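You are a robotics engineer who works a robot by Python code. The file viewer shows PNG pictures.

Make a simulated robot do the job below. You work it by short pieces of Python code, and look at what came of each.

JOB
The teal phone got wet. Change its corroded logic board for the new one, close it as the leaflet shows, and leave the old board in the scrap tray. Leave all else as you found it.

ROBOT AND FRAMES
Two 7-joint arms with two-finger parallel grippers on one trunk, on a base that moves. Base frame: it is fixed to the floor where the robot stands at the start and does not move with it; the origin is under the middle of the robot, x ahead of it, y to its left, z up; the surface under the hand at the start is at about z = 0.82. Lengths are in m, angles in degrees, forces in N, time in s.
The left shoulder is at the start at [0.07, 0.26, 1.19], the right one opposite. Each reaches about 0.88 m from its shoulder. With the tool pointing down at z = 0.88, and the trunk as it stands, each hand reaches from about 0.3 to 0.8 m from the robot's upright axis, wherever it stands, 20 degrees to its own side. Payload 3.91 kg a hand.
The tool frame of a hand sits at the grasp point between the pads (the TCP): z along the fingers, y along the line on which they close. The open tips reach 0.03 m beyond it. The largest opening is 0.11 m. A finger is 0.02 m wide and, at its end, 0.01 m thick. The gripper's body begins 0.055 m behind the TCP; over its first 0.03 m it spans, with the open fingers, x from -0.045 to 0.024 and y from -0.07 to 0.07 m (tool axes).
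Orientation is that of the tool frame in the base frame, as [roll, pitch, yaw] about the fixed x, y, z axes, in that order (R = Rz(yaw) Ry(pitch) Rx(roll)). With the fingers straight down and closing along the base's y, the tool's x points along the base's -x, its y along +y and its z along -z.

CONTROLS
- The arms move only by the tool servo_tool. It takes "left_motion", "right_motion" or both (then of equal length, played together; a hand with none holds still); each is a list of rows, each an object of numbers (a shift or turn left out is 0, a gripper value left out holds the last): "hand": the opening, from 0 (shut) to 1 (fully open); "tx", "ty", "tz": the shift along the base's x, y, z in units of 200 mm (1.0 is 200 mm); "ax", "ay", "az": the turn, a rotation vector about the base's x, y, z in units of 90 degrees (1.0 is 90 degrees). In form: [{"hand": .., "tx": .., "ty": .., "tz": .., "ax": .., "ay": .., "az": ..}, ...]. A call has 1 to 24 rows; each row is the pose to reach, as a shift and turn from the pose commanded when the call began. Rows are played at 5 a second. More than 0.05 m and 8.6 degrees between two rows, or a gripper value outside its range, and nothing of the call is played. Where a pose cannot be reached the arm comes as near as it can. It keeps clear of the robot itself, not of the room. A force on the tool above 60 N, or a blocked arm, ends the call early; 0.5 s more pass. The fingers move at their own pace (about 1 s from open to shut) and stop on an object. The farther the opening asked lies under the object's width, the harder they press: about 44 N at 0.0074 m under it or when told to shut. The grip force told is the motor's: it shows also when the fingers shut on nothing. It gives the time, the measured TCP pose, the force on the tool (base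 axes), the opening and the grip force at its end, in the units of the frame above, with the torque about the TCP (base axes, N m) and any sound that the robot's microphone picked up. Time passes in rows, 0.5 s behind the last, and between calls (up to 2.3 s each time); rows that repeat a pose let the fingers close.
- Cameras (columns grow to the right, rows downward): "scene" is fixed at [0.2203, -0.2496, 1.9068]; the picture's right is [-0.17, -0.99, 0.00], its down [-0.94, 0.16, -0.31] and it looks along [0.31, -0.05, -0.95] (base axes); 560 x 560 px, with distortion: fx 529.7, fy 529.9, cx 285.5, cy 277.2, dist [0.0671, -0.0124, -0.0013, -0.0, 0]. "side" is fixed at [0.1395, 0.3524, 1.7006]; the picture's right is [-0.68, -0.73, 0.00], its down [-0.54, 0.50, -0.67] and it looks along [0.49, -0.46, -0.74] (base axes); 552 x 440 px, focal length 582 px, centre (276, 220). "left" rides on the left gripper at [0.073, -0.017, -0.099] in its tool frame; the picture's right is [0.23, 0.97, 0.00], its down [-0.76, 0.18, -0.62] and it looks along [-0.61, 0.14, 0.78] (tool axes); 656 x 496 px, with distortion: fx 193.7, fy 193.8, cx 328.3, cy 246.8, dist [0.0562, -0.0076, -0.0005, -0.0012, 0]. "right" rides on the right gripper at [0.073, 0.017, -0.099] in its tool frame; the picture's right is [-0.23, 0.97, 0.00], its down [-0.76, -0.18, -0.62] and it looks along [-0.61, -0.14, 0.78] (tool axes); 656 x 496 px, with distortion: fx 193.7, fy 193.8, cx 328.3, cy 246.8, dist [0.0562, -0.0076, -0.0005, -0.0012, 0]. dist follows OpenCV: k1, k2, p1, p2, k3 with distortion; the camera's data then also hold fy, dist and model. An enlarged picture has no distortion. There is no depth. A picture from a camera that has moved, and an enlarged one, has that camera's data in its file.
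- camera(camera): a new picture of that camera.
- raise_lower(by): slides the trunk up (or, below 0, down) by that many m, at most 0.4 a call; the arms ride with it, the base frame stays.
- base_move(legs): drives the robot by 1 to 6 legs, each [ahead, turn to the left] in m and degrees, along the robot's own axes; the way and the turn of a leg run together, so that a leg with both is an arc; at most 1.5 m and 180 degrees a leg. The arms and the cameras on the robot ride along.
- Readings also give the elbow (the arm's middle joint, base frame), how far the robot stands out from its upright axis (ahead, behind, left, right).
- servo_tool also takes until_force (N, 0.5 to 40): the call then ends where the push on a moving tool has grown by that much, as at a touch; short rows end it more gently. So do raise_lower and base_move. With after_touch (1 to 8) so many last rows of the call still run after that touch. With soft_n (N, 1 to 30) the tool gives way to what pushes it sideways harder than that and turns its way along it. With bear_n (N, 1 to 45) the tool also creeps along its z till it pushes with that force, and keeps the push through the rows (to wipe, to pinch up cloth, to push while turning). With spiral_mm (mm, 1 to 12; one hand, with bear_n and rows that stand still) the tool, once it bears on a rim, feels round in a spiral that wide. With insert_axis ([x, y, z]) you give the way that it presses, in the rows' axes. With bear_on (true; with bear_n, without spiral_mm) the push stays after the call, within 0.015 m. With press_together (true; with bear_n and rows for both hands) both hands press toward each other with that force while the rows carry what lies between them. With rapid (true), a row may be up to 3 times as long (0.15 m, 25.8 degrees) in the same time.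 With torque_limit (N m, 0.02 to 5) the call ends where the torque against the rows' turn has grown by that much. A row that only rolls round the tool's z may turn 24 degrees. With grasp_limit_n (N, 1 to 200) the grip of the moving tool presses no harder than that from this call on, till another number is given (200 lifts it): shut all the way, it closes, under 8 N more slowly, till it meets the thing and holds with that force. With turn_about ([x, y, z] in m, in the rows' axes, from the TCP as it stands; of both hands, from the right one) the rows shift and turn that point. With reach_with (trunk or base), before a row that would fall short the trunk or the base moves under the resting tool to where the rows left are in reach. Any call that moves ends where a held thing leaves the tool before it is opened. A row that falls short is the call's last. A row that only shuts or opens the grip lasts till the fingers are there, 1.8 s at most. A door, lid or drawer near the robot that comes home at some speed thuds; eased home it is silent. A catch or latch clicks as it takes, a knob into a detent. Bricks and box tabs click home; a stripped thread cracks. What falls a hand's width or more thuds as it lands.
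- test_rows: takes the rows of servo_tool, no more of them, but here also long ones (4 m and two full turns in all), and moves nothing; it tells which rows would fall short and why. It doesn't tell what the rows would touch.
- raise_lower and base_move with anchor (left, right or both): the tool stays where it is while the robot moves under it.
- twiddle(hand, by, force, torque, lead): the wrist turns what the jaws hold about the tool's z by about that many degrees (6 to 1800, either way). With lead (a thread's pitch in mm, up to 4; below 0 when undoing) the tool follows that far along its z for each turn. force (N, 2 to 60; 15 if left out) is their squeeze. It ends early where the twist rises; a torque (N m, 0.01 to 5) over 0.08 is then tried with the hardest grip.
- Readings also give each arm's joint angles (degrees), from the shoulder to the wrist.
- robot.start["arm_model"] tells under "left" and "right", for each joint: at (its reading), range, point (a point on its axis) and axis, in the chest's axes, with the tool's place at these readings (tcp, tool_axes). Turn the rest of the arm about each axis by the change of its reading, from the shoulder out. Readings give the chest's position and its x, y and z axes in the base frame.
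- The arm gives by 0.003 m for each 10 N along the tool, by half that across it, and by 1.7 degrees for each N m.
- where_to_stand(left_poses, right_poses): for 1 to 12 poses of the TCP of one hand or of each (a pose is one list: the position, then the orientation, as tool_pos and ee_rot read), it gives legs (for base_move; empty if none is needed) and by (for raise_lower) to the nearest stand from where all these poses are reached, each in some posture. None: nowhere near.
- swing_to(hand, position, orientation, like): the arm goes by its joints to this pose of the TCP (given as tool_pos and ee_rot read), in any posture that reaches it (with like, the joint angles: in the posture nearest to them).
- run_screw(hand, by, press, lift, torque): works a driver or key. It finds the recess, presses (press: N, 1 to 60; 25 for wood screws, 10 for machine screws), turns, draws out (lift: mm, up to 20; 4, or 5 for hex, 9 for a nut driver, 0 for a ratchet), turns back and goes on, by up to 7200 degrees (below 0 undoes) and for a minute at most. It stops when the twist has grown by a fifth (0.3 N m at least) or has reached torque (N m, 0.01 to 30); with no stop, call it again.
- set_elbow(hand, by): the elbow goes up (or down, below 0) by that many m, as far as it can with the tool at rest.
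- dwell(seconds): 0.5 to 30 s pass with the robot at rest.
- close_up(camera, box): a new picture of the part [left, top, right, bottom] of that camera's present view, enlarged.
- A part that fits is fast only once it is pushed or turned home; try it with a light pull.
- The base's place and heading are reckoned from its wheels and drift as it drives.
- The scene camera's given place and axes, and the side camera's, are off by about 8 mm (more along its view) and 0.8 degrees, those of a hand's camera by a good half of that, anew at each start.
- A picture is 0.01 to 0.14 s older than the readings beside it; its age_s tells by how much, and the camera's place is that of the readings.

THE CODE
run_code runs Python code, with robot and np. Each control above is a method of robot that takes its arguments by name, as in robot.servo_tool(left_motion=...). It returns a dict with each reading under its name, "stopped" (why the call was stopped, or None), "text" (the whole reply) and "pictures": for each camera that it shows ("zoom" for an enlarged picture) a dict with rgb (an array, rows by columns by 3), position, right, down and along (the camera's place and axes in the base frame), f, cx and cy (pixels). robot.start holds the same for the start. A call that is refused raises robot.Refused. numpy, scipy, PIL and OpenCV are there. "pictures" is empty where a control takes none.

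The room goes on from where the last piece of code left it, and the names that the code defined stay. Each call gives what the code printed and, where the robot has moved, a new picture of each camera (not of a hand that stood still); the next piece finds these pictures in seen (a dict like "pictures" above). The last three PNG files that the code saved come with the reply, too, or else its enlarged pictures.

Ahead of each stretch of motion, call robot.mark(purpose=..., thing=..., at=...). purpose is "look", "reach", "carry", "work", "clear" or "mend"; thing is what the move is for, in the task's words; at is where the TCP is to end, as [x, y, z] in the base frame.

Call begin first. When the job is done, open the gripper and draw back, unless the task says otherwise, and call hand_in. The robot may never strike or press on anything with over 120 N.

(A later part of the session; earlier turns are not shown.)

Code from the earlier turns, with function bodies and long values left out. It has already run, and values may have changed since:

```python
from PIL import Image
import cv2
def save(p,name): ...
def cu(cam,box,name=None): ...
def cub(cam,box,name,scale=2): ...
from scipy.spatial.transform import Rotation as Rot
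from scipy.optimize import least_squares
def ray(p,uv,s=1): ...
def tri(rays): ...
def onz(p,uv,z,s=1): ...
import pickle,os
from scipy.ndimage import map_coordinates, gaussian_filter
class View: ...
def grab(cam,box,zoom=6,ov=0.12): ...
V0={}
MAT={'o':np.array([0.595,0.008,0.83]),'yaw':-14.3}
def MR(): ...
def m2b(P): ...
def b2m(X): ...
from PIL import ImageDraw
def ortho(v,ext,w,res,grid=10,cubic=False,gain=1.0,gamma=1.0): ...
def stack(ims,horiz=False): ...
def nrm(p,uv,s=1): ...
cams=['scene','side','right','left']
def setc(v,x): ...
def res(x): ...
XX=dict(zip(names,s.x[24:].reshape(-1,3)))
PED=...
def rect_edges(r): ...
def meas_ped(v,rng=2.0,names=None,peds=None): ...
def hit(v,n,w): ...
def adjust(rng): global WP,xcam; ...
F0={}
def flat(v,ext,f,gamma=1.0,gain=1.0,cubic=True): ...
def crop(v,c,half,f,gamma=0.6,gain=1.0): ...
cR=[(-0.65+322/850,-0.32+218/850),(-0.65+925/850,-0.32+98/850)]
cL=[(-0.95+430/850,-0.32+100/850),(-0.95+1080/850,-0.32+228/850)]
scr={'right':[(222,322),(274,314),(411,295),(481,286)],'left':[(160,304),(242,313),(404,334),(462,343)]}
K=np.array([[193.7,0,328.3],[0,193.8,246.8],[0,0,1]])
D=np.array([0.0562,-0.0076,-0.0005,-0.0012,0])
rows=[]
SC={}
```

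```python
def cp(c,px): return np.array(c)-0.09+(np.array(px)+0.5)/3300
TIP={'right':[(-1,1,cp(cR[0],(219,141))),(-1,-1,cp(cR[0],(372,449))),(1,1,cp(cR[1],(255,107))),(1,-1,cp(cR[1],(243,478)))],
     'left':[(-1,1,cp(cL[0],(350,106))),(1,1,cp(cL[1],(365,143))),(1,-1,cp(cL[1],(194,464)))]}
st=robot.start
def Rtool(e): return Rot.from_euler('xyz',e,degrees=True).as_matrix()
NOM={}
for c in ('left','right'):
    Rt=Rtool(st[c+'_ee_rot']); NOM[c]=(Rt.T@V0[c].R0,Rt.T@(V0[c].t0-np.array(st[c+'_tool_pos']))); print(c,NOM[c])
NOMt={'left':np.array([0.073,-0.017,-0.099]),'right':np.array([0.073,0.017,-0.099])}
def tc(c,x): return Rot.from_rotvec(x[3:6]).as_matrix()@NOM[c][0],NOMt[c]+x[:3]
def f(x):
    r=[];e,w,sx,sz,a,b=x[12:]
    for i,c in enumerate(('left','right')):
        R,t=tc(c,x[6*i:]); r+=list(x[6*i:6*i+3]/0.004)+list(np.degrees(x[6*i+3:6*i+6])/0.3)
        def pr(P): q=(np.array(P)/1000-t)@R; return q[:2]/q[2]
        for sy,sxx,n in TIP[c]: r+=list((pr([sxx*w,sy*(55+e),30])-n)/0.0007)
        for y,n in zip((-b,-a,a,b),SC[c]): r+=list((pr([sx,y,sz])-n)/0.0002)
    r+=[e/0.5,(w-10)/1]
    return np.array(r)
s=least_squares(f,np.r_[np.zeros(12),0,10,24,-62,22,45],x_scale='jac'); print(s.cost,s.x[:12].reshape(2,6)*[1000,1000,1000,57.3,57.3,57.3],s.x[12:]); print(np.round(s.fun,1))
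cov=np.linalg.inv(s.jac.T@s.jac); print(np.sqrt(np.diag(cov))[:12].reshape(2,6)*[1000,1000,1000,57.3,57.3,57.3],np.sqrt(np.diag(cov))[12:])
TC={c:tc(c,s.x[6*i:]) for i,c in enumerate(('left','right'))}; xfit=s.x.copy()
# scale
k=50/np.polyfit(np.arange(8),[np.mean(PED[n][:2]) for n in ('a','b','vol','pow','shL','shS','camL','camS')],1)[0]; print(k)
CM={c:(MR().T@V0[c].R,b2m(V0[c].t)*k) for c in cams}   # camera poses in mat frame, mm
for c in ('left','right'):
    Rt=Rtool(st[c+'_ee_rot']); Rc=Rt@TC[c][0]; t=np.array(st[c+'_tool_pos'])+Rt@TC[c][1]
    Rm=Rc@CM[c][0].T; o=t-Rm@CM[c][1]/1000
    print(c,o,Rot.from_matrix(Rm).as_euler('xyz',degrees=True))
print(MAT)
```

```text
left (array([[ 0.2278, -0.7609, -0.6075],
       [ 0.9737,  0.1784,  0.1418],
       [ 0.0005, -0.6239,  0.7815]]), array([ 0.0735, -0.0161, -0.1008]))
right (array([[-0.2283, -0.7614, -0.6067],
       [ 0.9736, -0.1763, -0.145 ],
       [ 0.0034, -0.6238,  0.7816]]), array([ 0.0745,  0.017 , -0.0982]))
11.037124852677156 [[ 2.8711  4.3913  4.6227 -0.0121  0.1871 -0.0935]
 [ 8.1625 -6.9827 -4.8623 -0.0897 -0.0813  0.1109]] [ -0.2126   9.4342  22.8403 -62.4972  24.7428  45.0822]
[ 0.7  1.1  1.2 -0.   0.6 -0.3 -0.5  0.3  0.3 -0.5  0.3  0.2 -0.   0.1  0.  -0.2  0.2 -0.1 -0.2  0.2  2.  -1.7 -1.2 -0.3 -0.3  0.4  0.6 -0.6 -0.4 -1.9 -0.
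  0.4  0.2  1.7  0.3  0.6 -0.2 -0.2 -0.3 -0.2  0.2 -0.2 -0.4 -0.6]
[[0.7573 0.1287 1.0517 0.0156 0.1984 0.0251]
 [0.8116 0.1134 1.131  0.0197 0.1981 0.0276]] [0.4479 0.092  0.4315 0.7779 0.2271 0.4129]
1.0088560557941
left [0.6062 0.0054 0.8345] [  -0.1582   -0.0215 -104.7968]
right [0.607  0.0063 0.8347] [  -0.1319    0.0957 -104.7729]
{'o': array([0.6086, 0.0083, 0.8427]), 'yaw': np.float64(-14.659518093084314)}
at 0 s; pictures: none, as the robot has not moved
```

```python
# new mat frame: w=0 at stand tops, stand row at v=96
sh=np.array([0,96-95*k,1.3*k])
for c in CM: CM[c]=(CM[c][0],CM[c][1]+sh)
for n in PED: PED[n]=list(np.array(PED[n])*k+[0,0,sh[1],sh[1]])
XM={n:b2m(XX[n])*k+sh for n in XX}
WP=0.0
MAT['yaw']=-14.78; MAT['o']=np.array([0.6066,0.0058,0.8346])-MR()@sh/1000
def setm(v,R,t): v.R=MR()@R; v.t=m2b(t)
def getm(v): return MR().T@v.R,b2m(v.t)
for c in cams: setm(V0[c],*CM[c])
print(MAT,XM)
for n,p in PED.items(): print(n,np.round([(p[0]+p[1])/2,(p[2]+p[3])/2,p[1]-p[0],p[3]-p[2]],2))
stack([ortho(V0[c],(-90,125,-55,50),11.5,6,grid=10,cubic=True,gamma=0.7) for c in ('scene','right')]).save('a.png')
stack([ortho(V0[c],(-270,-105,-45,45),-7,7.5,grid=10,cubic=True,gamma=0.55) for c in ('scene','side')]).save('b.png')
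```

```text
{'o': array([0.6064, 0.0058, 0.8333]), 'yaw': -14.78} {'camL': array([25.9918, 96.1968, -3.7596]), 'camS': array([75.7838, 96.4065, -3.9222]), 'jigFL': array([-83.4032,  43.1563,   1.1154]), 'jigFR': array([83.0206, 43.3079,  1.0759]), 'jigNL': array([-83.6129, -43.5554,   0.7784]), 'jigNR': array([ 83.3813, -43.1203,   0.9234]), 'lensbig': array([-53.0727, -23.0549,  13.6423]), 'lenssm': array([-53.0982,  -9.5476,  13.6586]), 'shS': array([-24.4095,  96.2378,  -3.6235])}
a [-274.95   96.28    7.04    5.85]
b [-225.     96.23    5.85    5.84]
vol [-175.02   96.19   15.81    4.22]
pow [-125.01   96.14    7.87    4.22]
shL [-75.02  96.08  13.83  13.83]
shS [-25.02  96.02   9.83   8.84]
camL [25.02 95.98  8.82  8.83]
camS [75.03 95.97  6.85  6.86]
brk [155.06  95.91   4.62  35.89]
lens [205.07  95.87  11.84  23.86]
bat [-139.93  193.23   59.91   43.88]
ucov [-49.89 193.16  33.83  55.95]
lcov [ 10.15 193.1   15.84  55.97]
back [135.17 193.   127.91  55.96]
at 0 s; pictures: a.png, b.png
```

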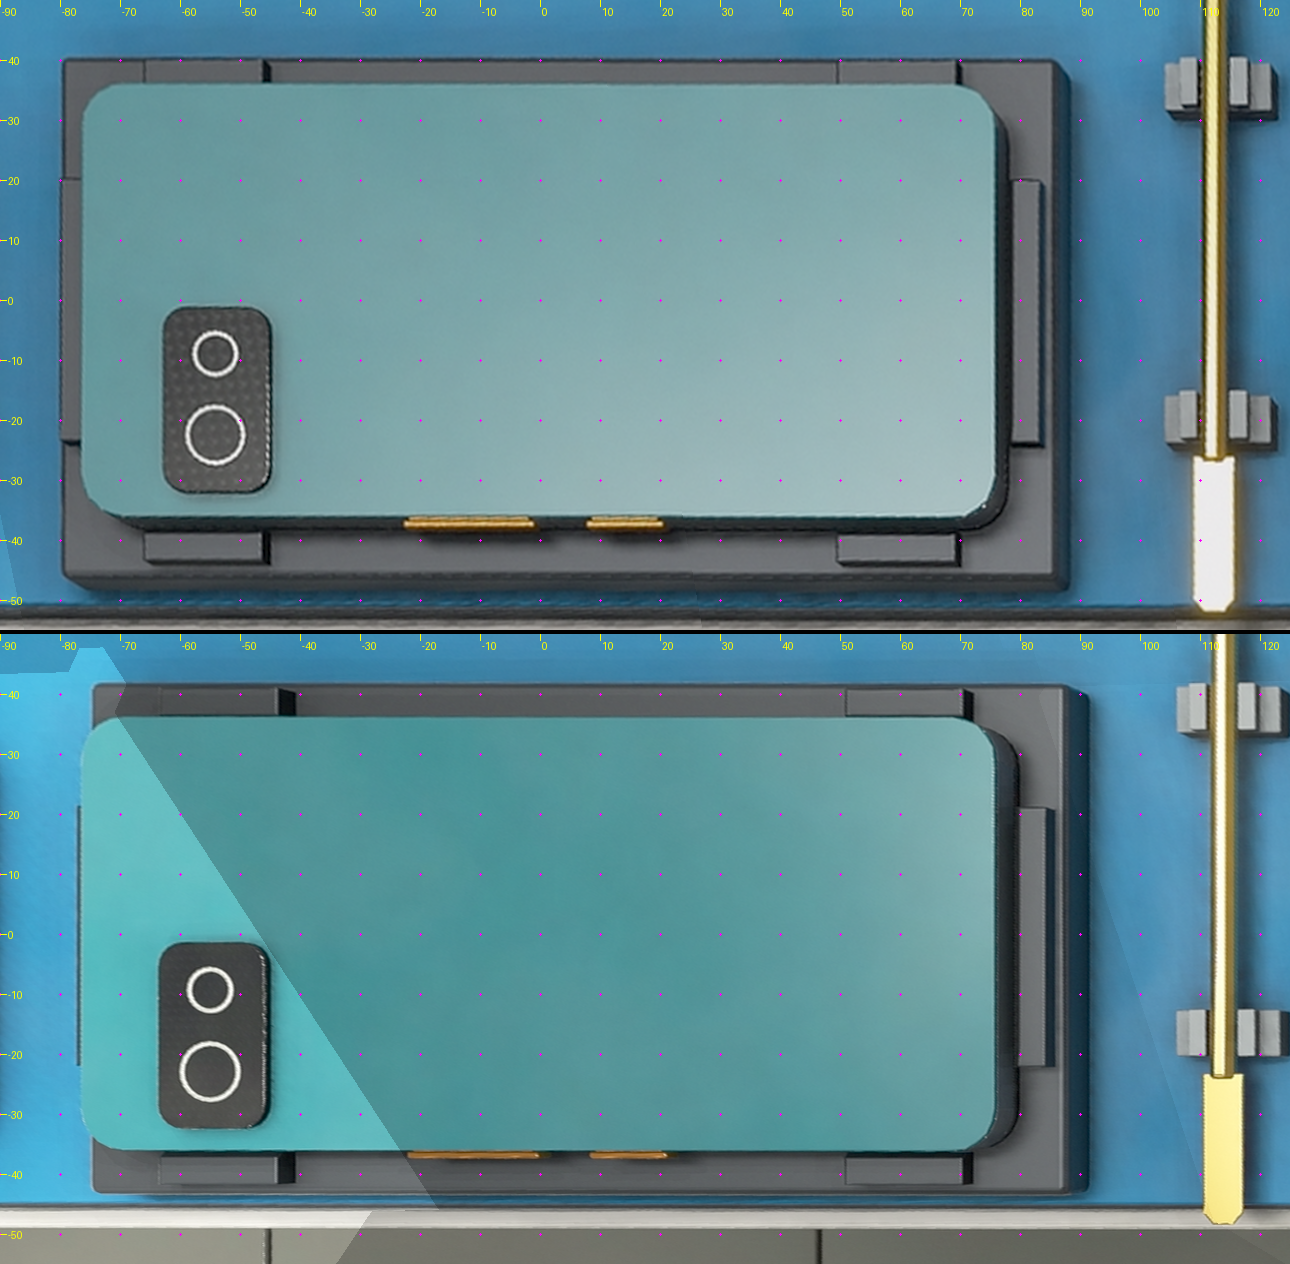

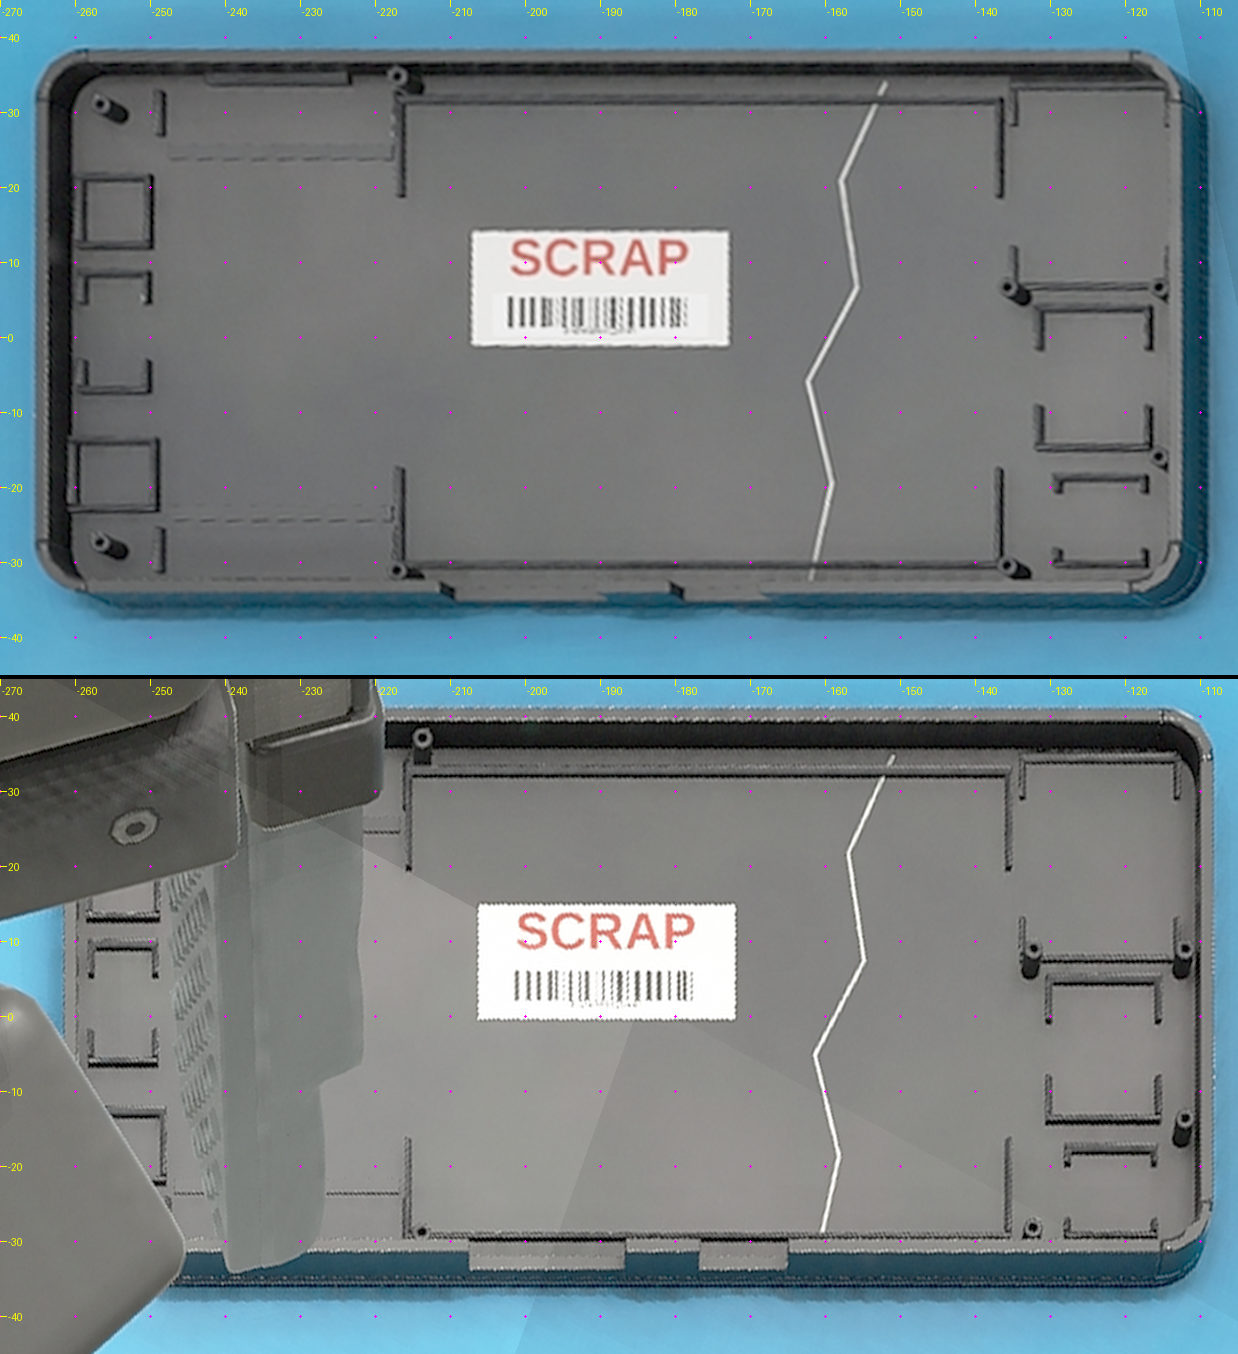

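```python
# remove the small yaw left in the map
a=np.polyfit([np.mean(PED[n][:2]) for n in list(PED)[:10]],[np.mean(PED[n][2:]) for n in list(PED)[:10]],1)[0]
Rz=Rot.from_euler('z',-a).as_matrix()
for n,p in PED.items():
    c=Rz@[(p[0]+p[1])/2,(p[2]+p[3])/2,0]; du=(p[1]-p[0])/2; dv=(p[3]-p[2])/2; PED[n]=[c[0]-du,c[0]+du,c[1]-dv,c[1]+dv]
MAT['yaw']+=np.degrees(a)
for c in cams: CM[c]=getm(V0[c])
AM=st['arm_model']
def fk(h,q):
    m=AM[h]; T=np.eye(4)
    for p,a,q0,qi in zip(m['point'],m['axis'],m['at'],q):
        a=np.array(a)/np.linalg.norm(a); R=Rot.from_rotvec(a*np.radians(qi-q0)).as_matrix(); A=np.eye(4); A[:3,:3]=R; A[:3,3]=np.array(p)-R@p; T=T@A
    return T[:3,:3]@np.array(m['tool_axes']).T,T[:3,:3]@m['tcp']+T[:3,3]
def ik(h,R,t,q0):
    rg=np.array(AM[h]['range'],float)
    def f(q):
        r,p=fk(h,q); return np.r_[(p-t)*1000,np.degrees(Rot.from_matrix(r@R.T).as_rotvec())*5,(q-q0)*0.01]
    s=least_squares(f,np.clip(q0,rg[:,0]+1,rg[:,1]-1),bounds=(rg[:,0],rg[:,1])); return s.x,np.linalg.norm(s.fun[:6])
DOWN=np.diag([-1.,1,-1])
def Rb(psi): return Rot.from_euler('z',psi+MAT['yaw'],degrees=True).as_matrix()@DOWN
for fw in (0.12,0.18):
  print('fw',fw)
  for h,L in (('left',[(-53,-17,0),(-53,0,-90),(0,0,-90),(-285,193,0),(-285,193,-90),(-225,193,0),(-140,193,0),(-75,96,0),(75,96,0),(-50,193,-90)]),('right',[(-53,-17,0),(-53,0,90),(0,0,90),(205,96,0),(135,193,90),(202,8,0),(-140,193,0),(-225,193,0),(60,0,0),(-75,96,90)])):
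    for u,v,psi in L:
        q,e=ik(h,Rb(psi),m2b([u,v,35])-[fw,0,1.1895],np.array(AM[h]['at'])+[0,0,0,0,0,0,-abs(psi)]); print(h,(u,v,psi),np.round(q),round(e,1))
def pose6(u,v,w,psi): return list(m2b([u,v,w]))+list(Rot.from_matrix(Rb(psi)).as_euler('xyz',degrees=True))
print(robot.where_to_stand(left_poses=[pose6(-285,193,35,0),pose6(-53,0,35,0),pose6(-53,0,35,-90),pose6(-285,193,80,0)],right_poses=[pose6(-53,-17,35,0),pose6(135,193,35,90),pose6(0,0,35,90),pose6(202,8,35,0)])['text'])
```

```text
fw 0.12
left (-53, -17, 0) [  96.    7. -111.   99.  -69.    3.  166.] 0.0
left (-53, 0, -90) [  96.    6. -112.   94.  -69.    4.   73.] 0.0
left (0, 0, -90) [  95.   -1. -111.   91.  -69.    5.   77.] 0.0
left (-285, 193, 0) [  90.   -2. -147.   22.  -54.   49.  118.] 26.4
left (-285, 193, -90) [  90.   -2. -147.   22.  -54.   49.   28.] 26.4
left (-225, 193, 0) [  90.   -7. -147.   23.  -55.   49.  123.] 18.8
left (-140, 193, 0) [  90.  -14. -147.   24.  -55.   49.  131.] 14.7
left (-75, 96, 0) [  96.   -2. -119.   65.  -66.   17.  144.] 0.0
left (75, 96, 0) [  95.  -23. -123.   48.  -65.   26.  151.] 0.0
left (-50, 193, -90) [  90.  -21. -147.   25.  -54.   49.   49.] 19.1
right (-53, -17, 0) [ 85. -14. -97.  57. -84.   2. 172.] 44.5
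right (-53, 0, 90) [  92.  -11. -107.   75.  -74.    7.  101.] 0.0
right (0, 0, 90) [  93.   -2. -107.   88.  -73.    3.  105.] 0.0
right (205, 96, 0) [ 88.  29. -98.  97. -81.  -3. 172.] 0.0
right (135, 193, 90) [  94.   10. -116.   60.  -70.   16.   67.] 0.0
right (202, 8, 0) [ 81.  34. -90. 107. -84.  -5. 172.] 53.3
right (-140, 193, 0) [  91.  -23. -138.   28.  -51.   40.  172.] 74.3
right (-225, 193, 0) [  91.  -23. -127.   30.  -51.   28.  172.] 129.5
right (60, 0, 0) [ 83.   8. -93.  82. -84.  -1. 172.] 62.7
right (-75, 96, 90) [  92.  -22. -122.   37.  -70.   27.   78.] 0.0
fw 0.18
left (-53, -17, 0) [ 86.  10. -96. 108. -84.  -5. 172.] 10.9
left (-53, 0, -90) [  96.    7. -110.  108.  -70.   -1.   85.] 0.0
left (0, 0, -90) [  95.   -1. -109.  104.  -71.    0.   89.] 0.0
left (-285, 193, 0) [  96.    6. -139.   46.  -56.   36.  124.] 0.0
left (-285, 193, -90) [  96.    6. -139.   46.  -56.   36.   34.] 0.0
left (-225, 193, 0) [  96.    3. -133.   50.  -59.   31.  128.] 0.0
left (-140, 193, 0) [  96.   -4. -129.   51.  -61.   29.  135.] 0.0
left (-75, 96, 0) [  96.    4. -113.   84.  -68.    8.  156.] 0.0
left (75, 96, 0) [  95.  -17. -113.   69.  -69.   13.  163.] 0.0
left (-50, 193, -90) [  96.  -15. -131.   46.  -61.   32.   52.] 0.0
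right (-53, -17, 0) [ 83. -15. -97.  61. -84.   4. 172.] 85.9
right (-53, 0, 90) [  92.   -9. -105.   90.  -75.    2.  114.] 0.0
right (0, 0, 90) [  93.   -2. -106.  102.  -74.   -0.  118.] 0.0
right (205, 96, 0) [ 83.  35. -92. 106. -84.  -5. 172.] 31.9
right (135, 193, 90) [  95.   18. -112.   82.  -70.    7.   79.] 0.0
right (202, 8, 0) [ 75.  40. -85. 117. -84.  -7. 172.] 84.0
right (-140, 193, 0) [  93.  -23. -130.   34.  -60.   33.  172.] 42.1
right (-225, 193, 0) [  91.  -23. -119.   36.  -59.   22.  172.] 98.4
right (60, 0, 0) [ 79.  12. -90.  91. -84.  -3. 172.] 101.0
right (-75, 96, 90) [  92.  -12. -109.   63.  -73.   11.   92.] 0.0
legs: [[0.0, 18.4], [0.2372, 0.0], [0.0, -33.4]]
by: -0.2
at 0 s; pictures: scene, side
```

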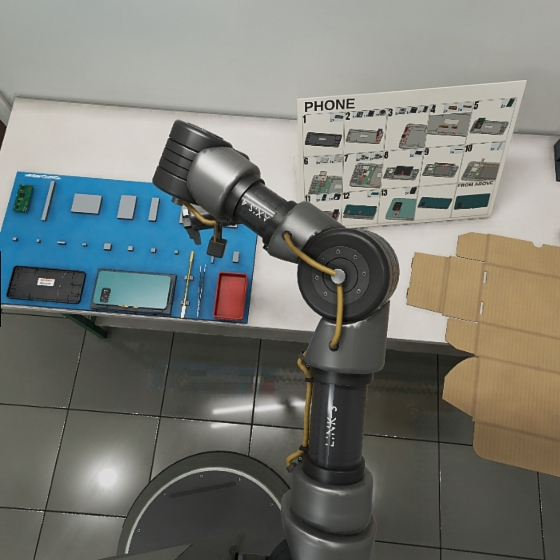

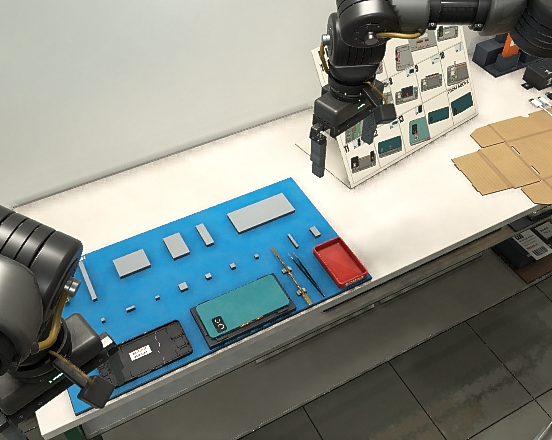

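```python
L=[(-53,0,-180),(0,0,-90),(-285,193,-180),(135,193,-90),(205,96,-180),(202,8,-180),(60,0,-180)]
rg=np.array(AM['left']['range'],float)
def ikm(h,R,t,q0):
    rg=np.array(AM[h]['range'],float); mid=rg.mean(1); hw=(rg[:,1]-rg[:,0])/2
    def f(q):
        r,p=fk(h,q); return np.r_[(p-t)*1000,np.degrees(Rot.from_matrix(r@R.T).as_rotvec())*5,((q-mid)/hw)**5*0.5]
    s=least_squares(f,np.clip(q0,rg[:,0]+1,rg[:,1]-1),bounds=(rg[:,0],rg[:,1]),max_nfev=60); return s.x,np.linalg.norm(s.fun[:6])
for fw,turn in ((0.16,0),(0.2,0),(0.16,-8),(0.2,-8),(0.17,-15),(0.2,-15),(0.2,-22)):
    th=np.radians(turn); pos=np.array([fw*np.sinc(th/np.pi),fw*(1-np.cos(th))/th if turn else 0,1.1895]); B=Rot.from_euler('z',th).as_matrix()
    out=[]
    for u,v,psi in L:
        q,e=ikm('left',B.T@Rb(psi),B.T@(m2b([u,v,35])-pos),np.array([96,5,-112,90,-69,10,160+psi]))
        out.append('%d/%.0f'%(np.min(np.minimum(q-rg[:,0],rg[:,1]-q)),e))
    print(fw,turn,b2m(pos)[:2],out)
# leaflet corners
sp=robot.start['pictures']
def rayfull(c,uv):
    p=sp[c]
    if 'dist' in p: n=cv2.undistortPoints(np.array([[uv]],float),np.array([[p['f'],0,p['cx']],[0,p['fy'],p['cy']],[0,0,1]]),np.array(p['dist']))[0,0]
    else: n=(np.array(uv)-[p['cx'],p['cy']])/p['f']
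    return V0[c].ray(n)
print('bottom left',tri([rayfull('side',(352,189)),rayfull('right',(276,209))]))
print('top left',tri([rayfull('side',(311,49)),rayfull('scene',(297,98))]))
```

```text
0.16 0 [ 119.9117 -430.0812] ['21/0', '20/0', '3/0', '0/65', '0/58', '0/31', '12/0']
0.2 0 [ 109.6739 -391.4135] ['21/0', '20/0', '16/0', '0/49', '0/52', '0/33', '11/0']
0.16 -8 [ 130.8252 -427.729 ] ['20/0', '21/0', '15/0', '0/17', '0/8', '2/0', '21/0']
0.2 -8 [ 123.3158 -388.4733] ['20/0', '21/0', '17/0', '0/0', '0/0', '1/0', '21/0']
0.17 -15 [ 139.2368 -416.622 ] ['19/0', '20/0', '16/0', '12/0', '9/0', '11/0', '21/0']
0.2 -15 [ 135.4204 -386.9521] ['13/0', '17/0', '16/0', '15/0', '9/0', '10/0', '21/0']
0.2 -22 [ 147.587 -386.422] ['6/0', '9/0', '15/0', '19/0', '20/0', '18/0', '14/0']
bottom left (array([ 0.68  , -0.3632,  0.8276]), [np.float64(0.0002634564579909885), np.float64(0.0002634564579910828)])
top left (array([ 0.8348, -0.3815,  1.0856]), [np.float64(0.0001658902091953245), np.float64(0.00016589020919529187)])
at 0 s; pictures: none, as the robot has not moved
```

```python
def Rz_(a): return Rot.from_euler('z',a,degrees=True).as_matrix()
def mkrows(dP,dRv,gaps=None):
    rows=[]
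    for i in range(len(dP)):
        r=dict(tx=float(dP[i][0]/0.2),ty=float(dP[i][1]/0.2),tz=float(dP[i][2]/0.2),ax=float(dRv[i][0]/(np.pi/2)),ay=float(dRv[i][1]/(np.pi/2)),az=float(dRv[i][2]/(np.pi/2)))
        if gaps is not None and gaps[i] is not None: r['hand']=float(np.clip(gaps[i]/110.,0,1))
        rows.append(r)
    return rows
def ease(n,a=0.3):
    t=(np.arange(n*50)+0.5)/(n*50); v=np.minimum(1,np.minimum(t,1-t)/a); v=v*v*(3-2*v); s=np.cumsum(v)/v.sum(); return s[49::50]
s=ease(16)
dL=np.array([0.40,0.19,1.03])-st['left_tool_pos']; dR=np.array([0.41,-0.27,1.05])-st['right_tool_pos']
rl=mkrows(s[:,None]*dL,s[:,None]*np.radians([0,0,-90]),110+(45-110)*s)
rr=mkrows(s[:,None]*dR,s[:,None]*np.radians([0,0,35]))
print(robot.test_rows(left_motion=rl,right_motion=rr)['text'])
# where would the right camera see the phone from there?
Rt=Rb(35); Rc=Rt@TC['right'][0]; t=m2b([139+270,-417+410,217])+Rt@TC['right'][1]
for P in ([-70,-30,5],[-70,30,5],[70,-30,5],[70,30,5]):
    q=(m2b(P)-t)@Rc; print(q[:2]/q[2],q[2])
```

```text
every row is in reach
[ 1.1747 -0.0299] 0.3941258073737027
[1.0276 0.074 ] 0.4289737032284152
[ 0.9197 -0.1445] 0.36196120633235335
[ 0.7831 -0.0221] 0.39680910218706583
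at 0 s; pictures: scene, side
```

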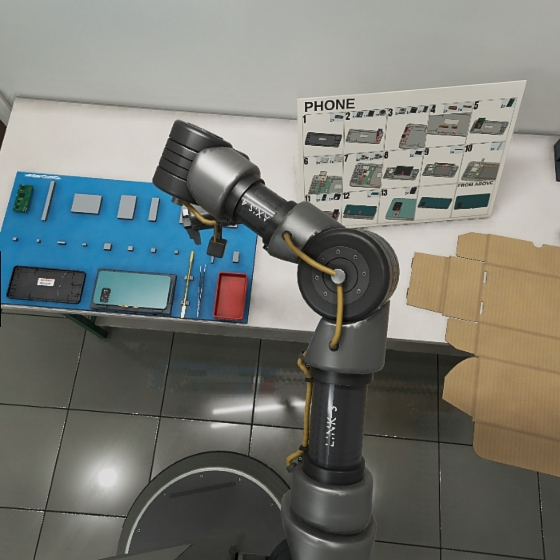

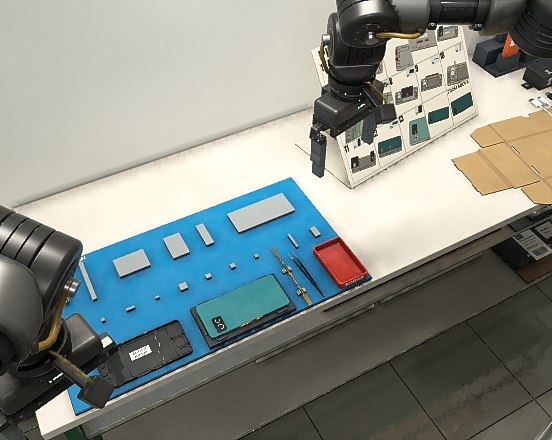

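```python
rr=mkrows(s[:,None]*dR,s[:,None]*np.radians([0,0,27]),110+(2-110)*s)
robot.mark(purpose='reach',thing='lens cover of the teal phone',at=[float(x) for x in m2b([-53,-17,42])])
r1=robot.servo_tool(left_motion=rl,right_motion=rr); print(r1['text'])
if not r1['stopped']:
    r=robot.base_move(legs=[[0.17,-14.8]]); print(r['text'])
```

```text
time_s: 4.0
left_tool_pos: [0.3988, 0.1893, 1.0301]
left_ee_rot: [179.9, -0.2, 90.1]
left_wrist_force: [0.1, -0.6, 0.7]
left_ft_torque: [0.0, -0.03, 0.01]
left_finger_gap: 0.0451
left_gripper_force: 0.1
left_joint angles: [126.8, 27.0, -116.8, 133.1, -61.8, 17.9, 102.9]
left_elbow: [0.3587, 0.4086, 1.3868]
right_tool_pos: [0.4088, -0.27, 1.0501]
right_ee_rot: [179.9, 0.0, -153.1]
right_wrist_force: [-0.1, 0.3, 0.0]
right_ft_torque: [-0.03, -0.03, 0.0]
right_finger_gap: 0.0017
right_gripper_force: 0.2
right_joint angles: [131.1, 40.1, -119.8, 132.0, -68.3, 21.7, 151.0]
right_elbow: [0.3117, -0.4819, 1.3799]
left joints allow a turn about the tool's z of: [270.0, -70.0]
right joints allow a turn about the tool's z of: [20.0, -320.0]
trunk travel left (down, up): [-0.7, 0.24]
robot x, y, heading: [0.0003, 0.0024, 0.1]
stands out: [0.456, 0.284, 0.482, 0.561]
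chest position: [-0.0005, 0.0001, 1.1893]
chest axes: [[1.0, 0.0, -0.0001], [0.0, 1.0, 0.0], [0.0001, 0.0, 1.0]]
time_s: 6.1
left_tool_pos: [0.6008, 0.0549, 1.0304]
left_ee_rot: [179.8, -0.1, 74.8]
left_wrist_force: [-0.5, 0.7, 0.1]
left_ft_torque: [-0.02, -0.02, 0.01]
left_finger_gap: 0.0451
left_gripper_force: 0.1
left_joint angles: [126.8, 27.0, -116.8, 133.0, -61.9, 18.0, 102.8]
left_elbow: [0.6201, 0.2773, 1.3864]
right_tool_pos: [0.4872, -0.3917, 1.0506]
right_ee_rot: [179.9, 0.0, -168.6]
right_wrist_force: [0.8, 0.9, 0.5]
right_ft_torque: [-0.02, 0.03, 0.05]
right_finger_gap: 0.0017
right_gripper_force: 0.0
right_joint angles: [131.1, 40.1, -119.8, 132.0, -68.4, 21.7, 150.9]
right_elbow: [0.3387, -0.5712, 1.3807]
trunk travel left (down, up): [-0.7, 0.24]
robot x, y, heading: [0.1711, -0.0214, -15.4]
stands out: [0.455, 0.284, 0.482, 0.561]
chest position: [0.1658, -0.0209, 1.1895]
chest axes: [[0.9642, -0.2652, 0.0008], [0.2652, 0.9642, -0.0004], [-0.0007, 0.0006, 1.0]]
at 6 s; pictures: scene, right, left, side
```

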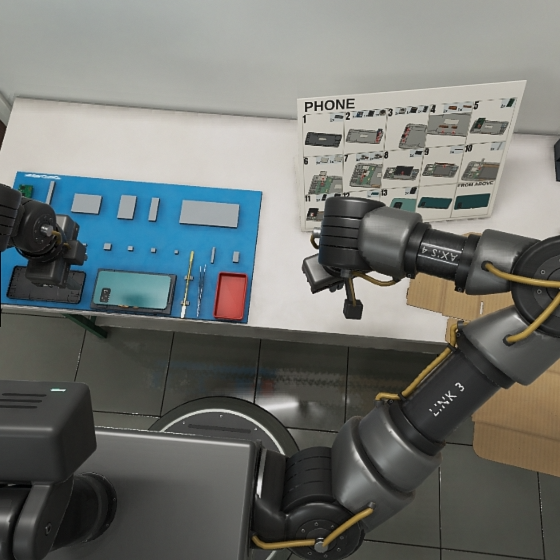

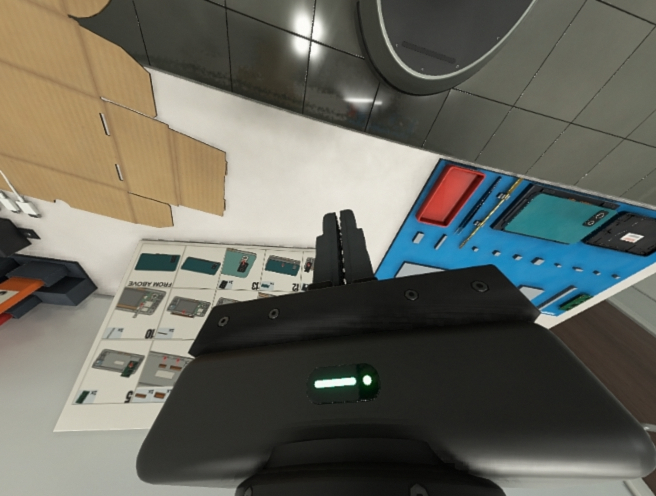

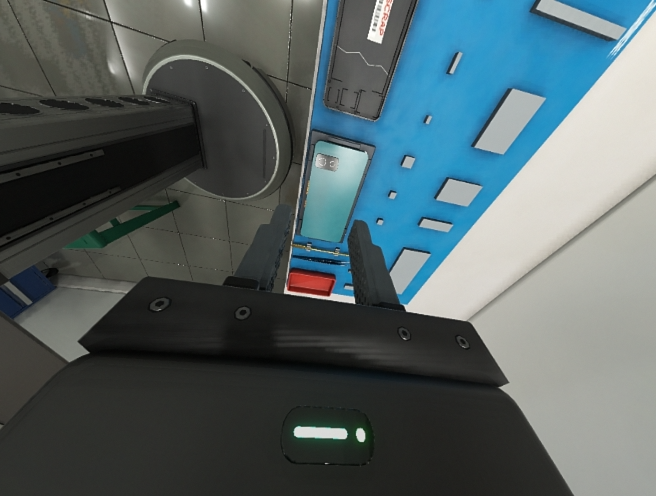

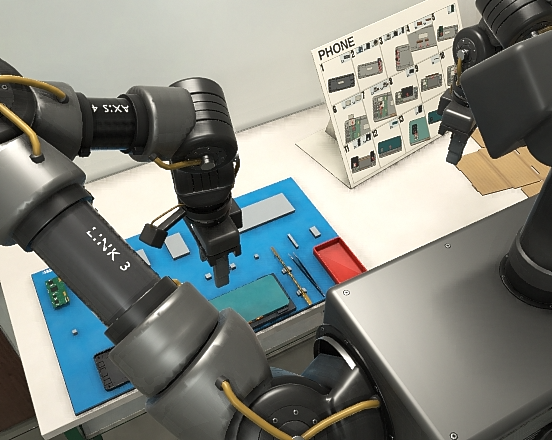

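```python
def fitpose(v,M,prior=(5.,1.0)):
    # M: list of (n, point on edge (mat mm), edge normal in plane (2), w, sigma)
    R0,t0=getm(v)
    N=np.array([m[0] for m in M]);P=np.array([m[1] for m in M]);Nn=np.array([m[2] for m in M]);sg=np.array([m[3] for m in M])
    d0=np.c_[N,np.ones(len(N))]
    def f(x):
        R=Rot.from_rotvec(np.radians(x[3:])).as_matrix()@R0; t=t0+x[:3]; d=d0@R.T
        H=t+d*((P[:,2]-t[2])/d[:,2])[:,None]
        return np.r_[((H-P)[:,:2]*Nn).sum(1)/sg,x[:3]/prior[0],x[3:]/prior[1]]
    s=least_squares(f,np.zeros(6),loss='soft_l1'); x=s.x
    setm(v,Rot.from_rotvec(np.radians(x[3:])).as_matrix()@R0,t0+x[:3])
    return s.fun[:-6]*sg,s
def pedM(v,rng,names=None):
    M=[]
    for k,ei,n,d in meas_ped(v,rng,names):
        ax=ei//2; P=np.zeros(3); P[ax]=PED[k][ei]; nn=np.zeros(2); nn[ax]=1; M.append((n,P,nn,0.05,k))
    return M
def tool_from_cam(v):
    R,t=getm(v); Rc,tcm=TC[v.cam]; Rt=R@Rc.T; return Rt,t-Rt@tcm*1000
def cam_from_tool(v,Rt,p):
    Rc,tcm=TC[v.cam]; setm(v,Rt@Rc,p+Rt@tcm*1000)
def read_tool(r,h): return MR().T@Rtool(r[h+'_ee_rot']),b2m(r[h+'_tool_pos'])
def Rm(psi): return MR().T@Rb(psi)
def ang(Rt):
    # psi and the tilt (deg, rotation about u, v) of the tool
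    psi=np.degrees(np.arctan2(Rt[0,0],-Rt[1,0])); E=Rt@Rm(psi).T
    return np.r_[Rot.from_matrix(E).as_rotvec()[:2]*57.296,psi]
def locp(v,rngs=(4,2,1)):
    for g in rngs:
        M=pedM(v,g); e,s=fitpose(v,M)
    return len(M),np.median(abs(e))
last=r
vL1=grab('left',[290,0,630,310],zoom=5); cam_from_tool(vL1,*read_tool(r,'left'))
vR1=grab('right',[380,150,656,320],zoom=6); cam_from_tool(vR1,*read_tool(r,'right'))
for v in (vL1,vR1):
    print(v.cam,locp(v,(5,5,3,2,1))); Rt,p=tool_from_cam(v); print(p,ang(Rt)); Rr,pr=read_tool(r,v.cam); print(pr,ang(Rr))
stack([ortho(v,(-240,230,-60,230),0,1.6,grid=20) for v in (vL1,vR1)]).save('a.png')
```

```text
left (14, np.float64(0.012190730935117244))
[-45.5802 -20.7698 196.692 ] [  0.2349  -0.1696 -90.176 ]
[-45.9802 -18.015  197.1115] [  0.2006   0.0987 -90.3704]
right (55, np.float64(0.048666441718324904))
[410.9149 -13.7596 216.9835] [ 0.1062  0.1819 26.7581]
[414.8195 -13.5261 217.3115] [-0.0442  0.0897 26.2296]
at 6 s; pictures: a.png
```

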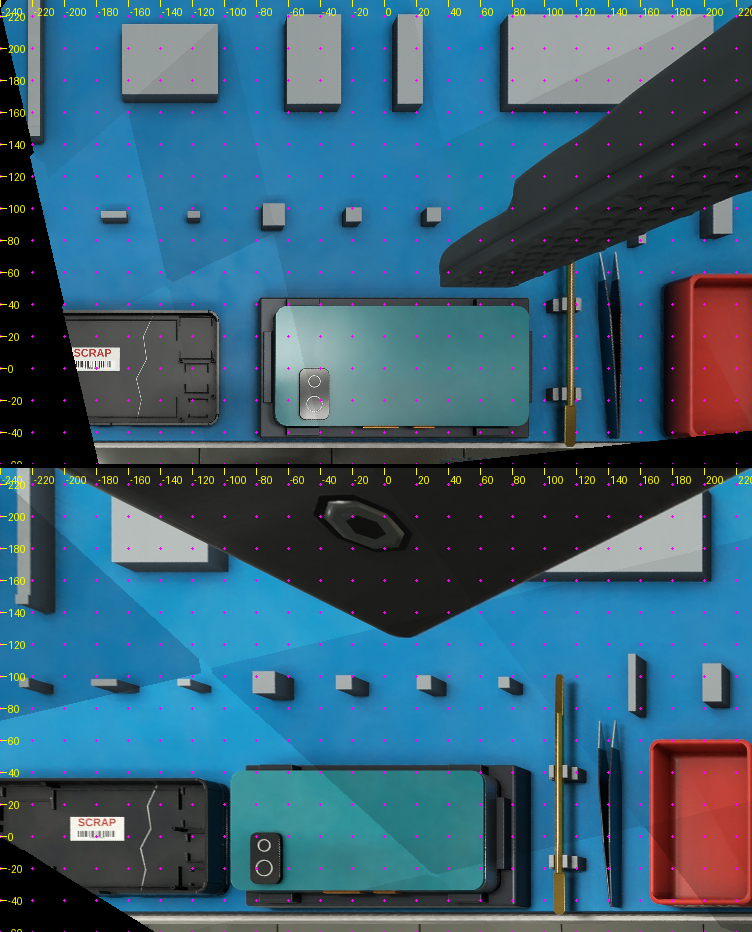

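```python
def remat(pairs):
    # pairs: (tool pose in mat by vision, reading in base)
    yaws=[];
    for (Rt,p),(Rr,pr) in pairs:
        E=Rr@Rt.T; yaws.append(np.degrees(np.arctan2(E[1,0],E[0,0]))+90)
    MAT['yaw']=float(np.mean(yaws)); MAT['o']=np.mean([pr-MR()@p/1000 for (Rt,p),(Rr,pr) in pairs],0)
def raw(r,h): return Rtool(r[h+'_ee_rot']),np.array(r[h+'_tool_pos'])
cR1=getm(vR1); pairs=[(tool_from_cam(vR1),raw(r,'right'))]; remat(pairs); setm(vR1,*cR1)
cam_from_tool(vL1,*read_tool(r,'left')); print(locp(vL1,(4,3,2,1))); cL1=getm(vL1)
pairs.append((tool_from_cam(vL1),raw(r,'left'))); remat(pairs); print(MAT)
setm(vR1,*cR1); setm(vL1,*cL1)
for c in cams: setm(V0[c],*CM[c])
for v in (vL1,vR1):
    Rt,p=tool_from_cam(v); print(p,ang(Rt)); Rr,pr=read_tool(r,v.cam); print(pr,ang(Rr))
# fingers: draw the model on the pictures
def tip_pts(gap,e=-0.2,w=9.43):
    return [[sx*w,sy*(gap/2+e),30] for sy in (-1,1) for sx in (1,-1)]
def proj_tool(c,P):
    R,t=TC[c]; q=(np.array(P,float)/1000-t)@R; return q[...,:2]/q[...,2:]
def fing_img(v,gap,half=0.09,f=3300):
    ims=[]
    for sy in ((-1,1) if gap>12 else (0,)):
        c=proj_tool(v.cam,[0,sy*gap/2,30]); I=crop(v,c,half,f); d=ImageDraw.Draw(I)
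        for P in tip_pts(gap):
            x,y=(proj_tool(v.cam,P)-c+half)*f; d.ellipse([x-2,y-2,x+2,y+2],fill=(255,0,0))
        ims.append(I)
    return stack(ims,True)
fL=grab('left',[270,195,380,260]); fR=grab('right',[300,195,380,260])
stack([fing_img(fL,45.1),fing_img(fR,1.7)]).save('a.png')
```

```text
(67, np.float64(0.019338551041542473))
{'o': array([0.6079, 0.0005, 0.8337]), 'yaw': -15.226037819277146}
[-51.3491 -20.7388 196.6243] [  0.2404  -0.0805 -90.106 ]
[-50.5959 -21.0878 196.7039] [  0.2      0.1001 -89.974 ]
[410.9149 -13.7596 216.9835] [ 0.1062  0.1819 26.7581]
[410.1617 -13.4106 216.9039] [-0.0448  0.0894 26.626 ]
at 6 s; pictures: a.png
```

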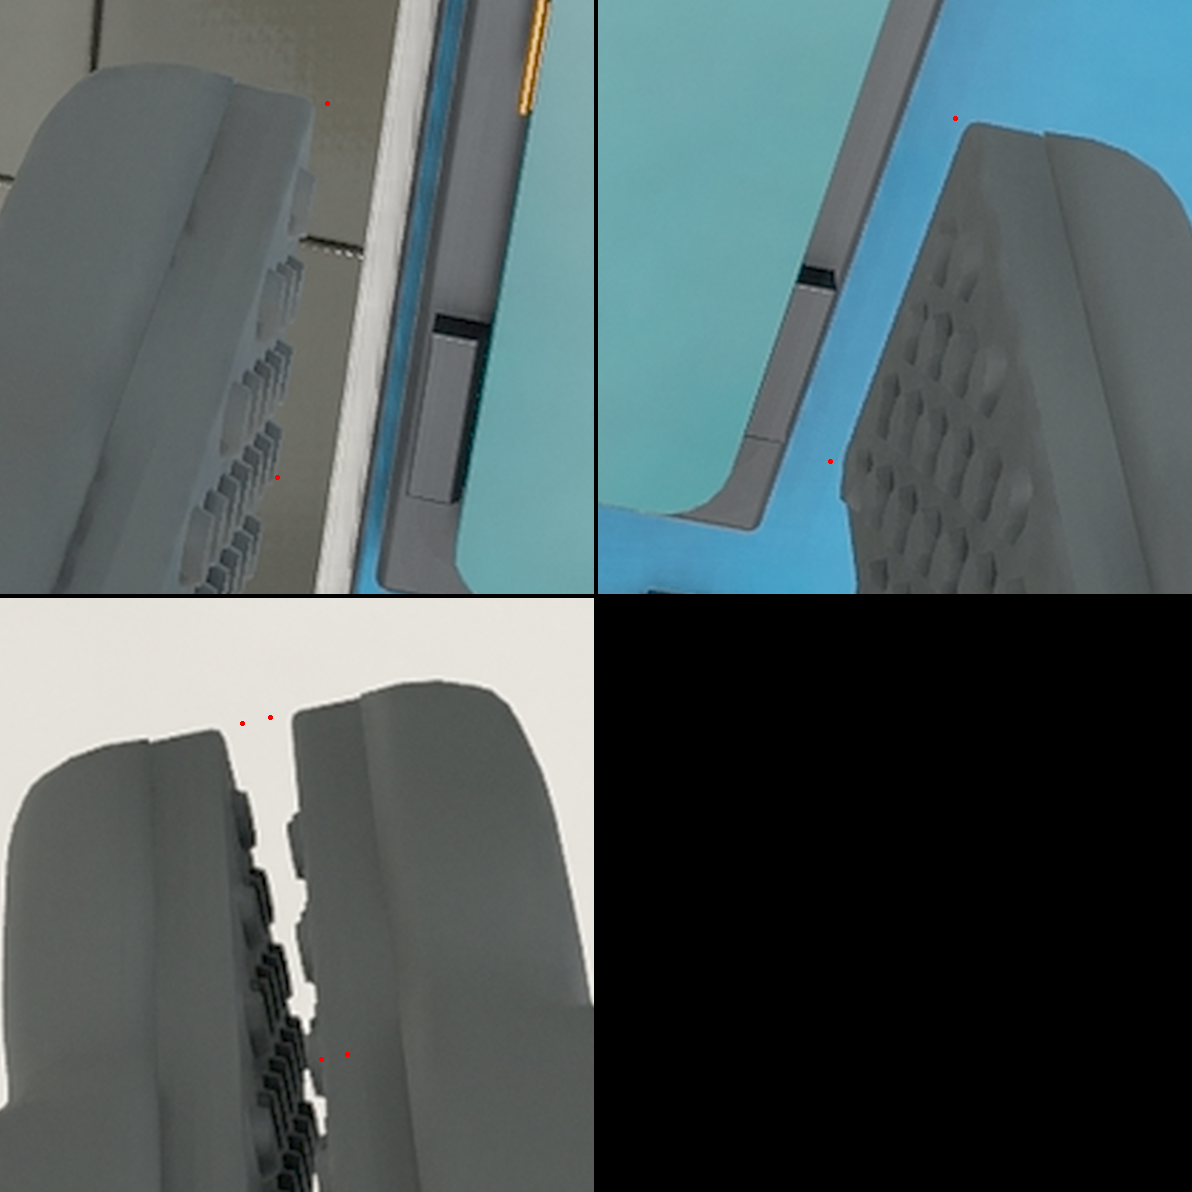

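```python
TIP2={'left':[(-1,1,45.1,cp(proj_tool('left',[0,-22.55,30]),(315,98))),(1,1,45.1,cp(proj_tool('left',[0,22.55,30]),(370,120))),(1,-1,45.1,cp(proj_tool('left',[0,22.55,30]),(244,466)))],
'right':[(-1,1,1.7,cp(proj_tool('right',[0,0,30]),(221,130))),(1,1,1.7,cp(proj_tool('right',[0,0,30]),(291,116)))]}
for c in TIP: TIP2[c]+=[(a,b,110.0,n) for a,b,n in TIP[c]]
# (camera pose in mat, tool reading, stand index)
HE=[('left',CM['left'],raw(st,'left'),0),('right',CM['right'],raw(st,'right'),0),('left',cL1,raw(r,'left'),1),('right',cR1,raw(r,'right'),1)]
def handeye():
    def f(x):
        r=[];e,w,sx,sz,a,b=x[12:18]
        for i,c in enumerate(('left','right')):
            R,t=tc(c,x[6*i:]); r+=list(x[6*i:6*i+3]/0.004)+list(np.degrees(x[6*i+3:6*i+6])/0.3)
            def pr(P): q=(np.array(P)/1000-t)@R; return q[:2]/q[2]
            for sy,sxx,g,n in TIP2[c]: r+=list((pr([sxx*w,sy*(g/2+e),30])-n)/0.0007)
            for y,n in zip((-b,-a,a,b),SC[c]): r+=list((pr([sx,y,sz])-n)/0.0002)
        for c,(Rc,tcm),(Rr,pr_),si in HE:
            R,t=tc(c,x[(0 if c=='left' else 6):]); Rt=Rc@R.T; p=tcm/1000-Rt@t
            m=x[18+4*si:22+4*si]; M=Rz_(m[3]-90)
            r+=list((M@p+m[:3]-pr_)/0.0007)+list(np.degrees(Rot.from_matrix(M@Rt@Rr.T).as_rotvec())/0.12)
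        return np.array(r)
    s=least_squares(f,np.r_[xfit[:18],0.6064,0.0058,0.8333,-14.8,MAT['o'],MAT['yaw']],x_scale='jac')
    return s
s=handeye(); print(s.cost,s.x[:12].reshape(2,6)*[1000,1000,1000,57.3,57.3,57.3],s.x[12:]); print(np.round(s.fun,1))
cov=np.linalg.inv(s.jac.T@s.jac); print(np.sqrt(np.diag(cov))[:12].reshape(2,6)*[1000,1000,1000,57.3,57.3,57.3])
xfit=s.x.copy(); TC={c:tc(c,s.x[6*i:]) for i,c in enumerate(('left','right'))}
MAT['o']=s.x[22:25].copy(); MAT['yaw']=float(s.x[25])
setm(vR1,*cR1); setm(vL1,*cL1)
for c in cams: setm(V0[c],*CM[c])
for v in (vL1,vR1):
    Rt,p=tool_from_cam(v); print(p,ang(Rt)); Rr,pr=read_tool(r,v.cam); print(pr,ang(Rr))
```

```text
16.606012897941486 [[ 4.5559  4.1571  2.593  -0.0104  0.0448 -0.0908]
 [ 9.9647 -6.7923 -7.0655 -0.0885 -0.2157  0.1105]] [  0.7729   9.6358  23.4397 -64.057   25.2111  45.9357   0.6056   0.0056   0.8355 -14.8095   0.6072   0.0012   0.836  -15.2487]
[ 1.1  1.   0.6 -0.   0.1 -0.3 -0.4  0.7  0.   0.  -0.1 -1.1 -0.5  0.3  0.7 -0.5  0.3  0.4  0.   0.1 -0.  -0.2  0.1 -0.1 -0.1  0.2  2.5 -1.7 -1.8 -0.3 -0.7
  0.4  0.2 -0.3 -0.3 -0.5  0.4 -0.5 -0.3 -1.6  0.   0.5  0.1  2.1  0.3  0.5 -0.2 -0.2 -0.3 -0.1  0.2 -0.1  0.2  0.6 -0.4 -0.2 -0.1  0.3 -0.2 -0.6  0.4 -1.
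  0.3  0.1 -0.3 -0.3  0.  -0.4 -0.3 -1.3  0.3  0.3 -0.   0.2 -0.3  0.9]
[[0.1715 0.0686 0.1982 0.0148 0.0601 0.0237]
 [0.1824 0.0681 0.2099 0.0179 0.0601 0.0253]]
[-49.9009 -20.4916 194.4057] [  0.2422   0.0618 -90.1026]
[-50.1396 -20.3174 194.3979] [  0.1999   0.1002 -89.9513]
[410.3763 -12.2836 214.59  ] [-0.0144  0.1226 26.758 ]
[410.615  -12.4578 214.5979] [-0.0449  0.0894 26.6487]
at 6 s; pictures: none, as the robot has not moved
```

```python
CH={'R':lambda im:im[...,0],'G':lambda im:im[...,1],'B':lambda im:im[...,2],'L':lambda im:im.mean(-1),'GR':lambda im:im[...,1]-im[...,0],'RB':lambda im:im[...,0]-im[...,2],'BR':lambda im:im[...,2]-im[...,0]}
def meas_edge(v,ax,c,a,b,w,pol,ch='L',rng=1.5,minc=20,win=0.5):
    # edge at coordinate c of axis ax, from a to b on the other axis; pol=+1: the channel rises with the coordinate
    ts=np.linspace(a,b,11); ds=np.arange(-rng-win,rng+win+1e-6,0.04)
    P=np.zeros((11,len(ds),3)); P[...,2]=w; P[...,ax]=c+ds[None]; P[...,1-ax]=ts[:,None]
    im=v.samp(v.norm(m2b(P)))
    if np.isnan(im).any(): return None
    A=CH[ch](im)*pol; R=A.mean(0); k=int(win/0.04)
    g=gaussian_filter(np.gradient(R),2.5); i=k+int(np.argmax(g[k:-k]))
    if i<=k or i>=len(ds)-k-1: return None
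    lo,hi=R[i-k],R[i+k]
    if hi-lo<minc or (A[:,i+k]-A[:,i-k]).min()<0.4*(hi-lo): return None
    d=ds[i]+0.04*0.5*(g[i-1]-g[i+1])/(g[i-1]-2*g[i]+g[i+1])
    Q=np.zeros(3); Q[2]=w; Q[ax]=c+d; Q[1-ax]=(a+b)/2
    return v.norm(m2b(Q)),d
def tri_edges(views,edges,w0,rng=1.5,same_w=True,show=True,**kw):
    # edges: list of (ax,c,a,b,pol,ch); common height
    w=w0; C=[e[1] for e in edges]
    for it in range(3):
        A=[];B=[];tag=[]
        for vi,v in enumerate(views):
            for j,(ax,c,a,b,pol,ch) in enumerate(edges):
                m=meas_edge(v,ax,C[j],a,b,w,pol,ch,rng if it==0 else 0.8,**kw)
                if m is None: continue
                h0=hit(v,m[0],w)[0][ax]; h1=hit(v,m[0],w+1)[0][ax]
                row=np.zeros(len(edges)+1); row[j]=1; row[-1]=-(h1-h0); A.append(row); B.append(h0-C[j]); tag.append((vi,j))
        A=np.array(A);B=np.array(B)
        s=least_squares(lambda x:np.r_[(A@x-B)/0.05,x/10],np.zeros(len(edges)+1),loss='soft_l1'); C=list(np.array(C)+s.x[:-1]); w+=s.x[-1]
    if show: print('c',np.round(C,2),'w',round(w,2),'res',[(t,round(float(e),2)) for t,e in zip(tag,A@s.x-B) if abs(e)>0.1],'n',np.bincount([t[1] for t in tag],minlength=len(edges)))
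    return C,w
VS=[V0['scene'],V0['side'],V0['right'],V0['left'],vL1,vR1]
print('cover'); tri_edges(VS,[(0,-76,-25,-15,1,'G'),(0,-76,15,25,1,'G'),(0,76,-25,-15,-1,'G'),(0,76,15,25,-1,'G'),(1,-36,-62,-48,1,'G'),(1,-36,52,66,1,'G'),(1,36,-62,-48,-1,'G'),(1,36,52,66,-1,'G')],11.9)
print('label'); tri_edges(VS,[(0,-206.8,2,12,1,'L'),(0,-172.6,2,12,-1,'L'),(1,-0.7,-204,-194,1,'L'),(1,-0.7,-186,-176,1,'L'),(1,14.6,-204,-194,-1,'L'),(1,14.6,-186,-176,-1,'L')],-5.8)
print('lens'); tri_edges(VS,[(0,-62,-26,-8,-1,'GR'),(0,-44,-26,-8,1,'GR'),(1,-32.6,-57,-49,-1,'GR'),(1,-1.8,-57,-49,1,'GR')],13.4)
print('mat edge'); tri_edges(VS,[(1,-47,-150,-130,1,'BR'),(1,-47,-105,-90,1,'BR'),(1,-47,90,100,1,'BR'),(1,-47,145,160,1,'BR')],-10)
stack([ortho(v,(95,130,-25,50),0,10,grid=5,cubic=True) for v in (V0['scene'],V0['side'],V0['right'],vL1)],True).save('a.png')
```

```text
cover
c [-76.17 -76.09  75.9   75.89 -36.08 -36.06  35.97  35.99] w 11.87 res [((0, 6), 0.18), ((0, 7), 0.14), ((3, 3), -0.11), ((4, 1), -0.11), ((4, 2), 0.18), ((4, 3), 0.22), ((4, 6), 0.2), ((5, 1), 0.14), ((5, 2), -0.25), ((5, 3), -0.25)] n [5 5 6 6 6 6 5 5]
label
c [-206.22 -172.06   -1.58   -1.56   13.58   13.56] w -5.19 res [((0, 0), -0.12), ((0, 2), 0.13), ((0, 3), 0.16), ((0, 4), 0.18), ((0, 5), 0.16), ((5, 0), 0.14)] n [5 5 4 5 4 5]
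lens
c [-62.28 -44.03 -32.62  -1.51] w 13.07 res [((1, 0), -0.13), ((1, 1), 0.11), ((1, 2), 0.28), ((2, 1), -0.42), ((2, 2), -0.12), ((3, 0), 0.25), ((3, 2), 0.27), ((4, 1), 0.19), ((4, 2), -0.16), ((5, 0), 0.19)] n [6 5 6 6]
mat edge
c [-46.02 -46.03 -45.97 -46.02] w -8.82 res [((0, 0), 0.15), ((0, 2), 0.2), ((1, 0), 0.14), ((1, 1), 0.16), ((1, 2), -0.11), ((3, 2), -0.23), ((5, 3), -0.11)] n [6 6 5 4]
at 6 s; pictures: a.png
```

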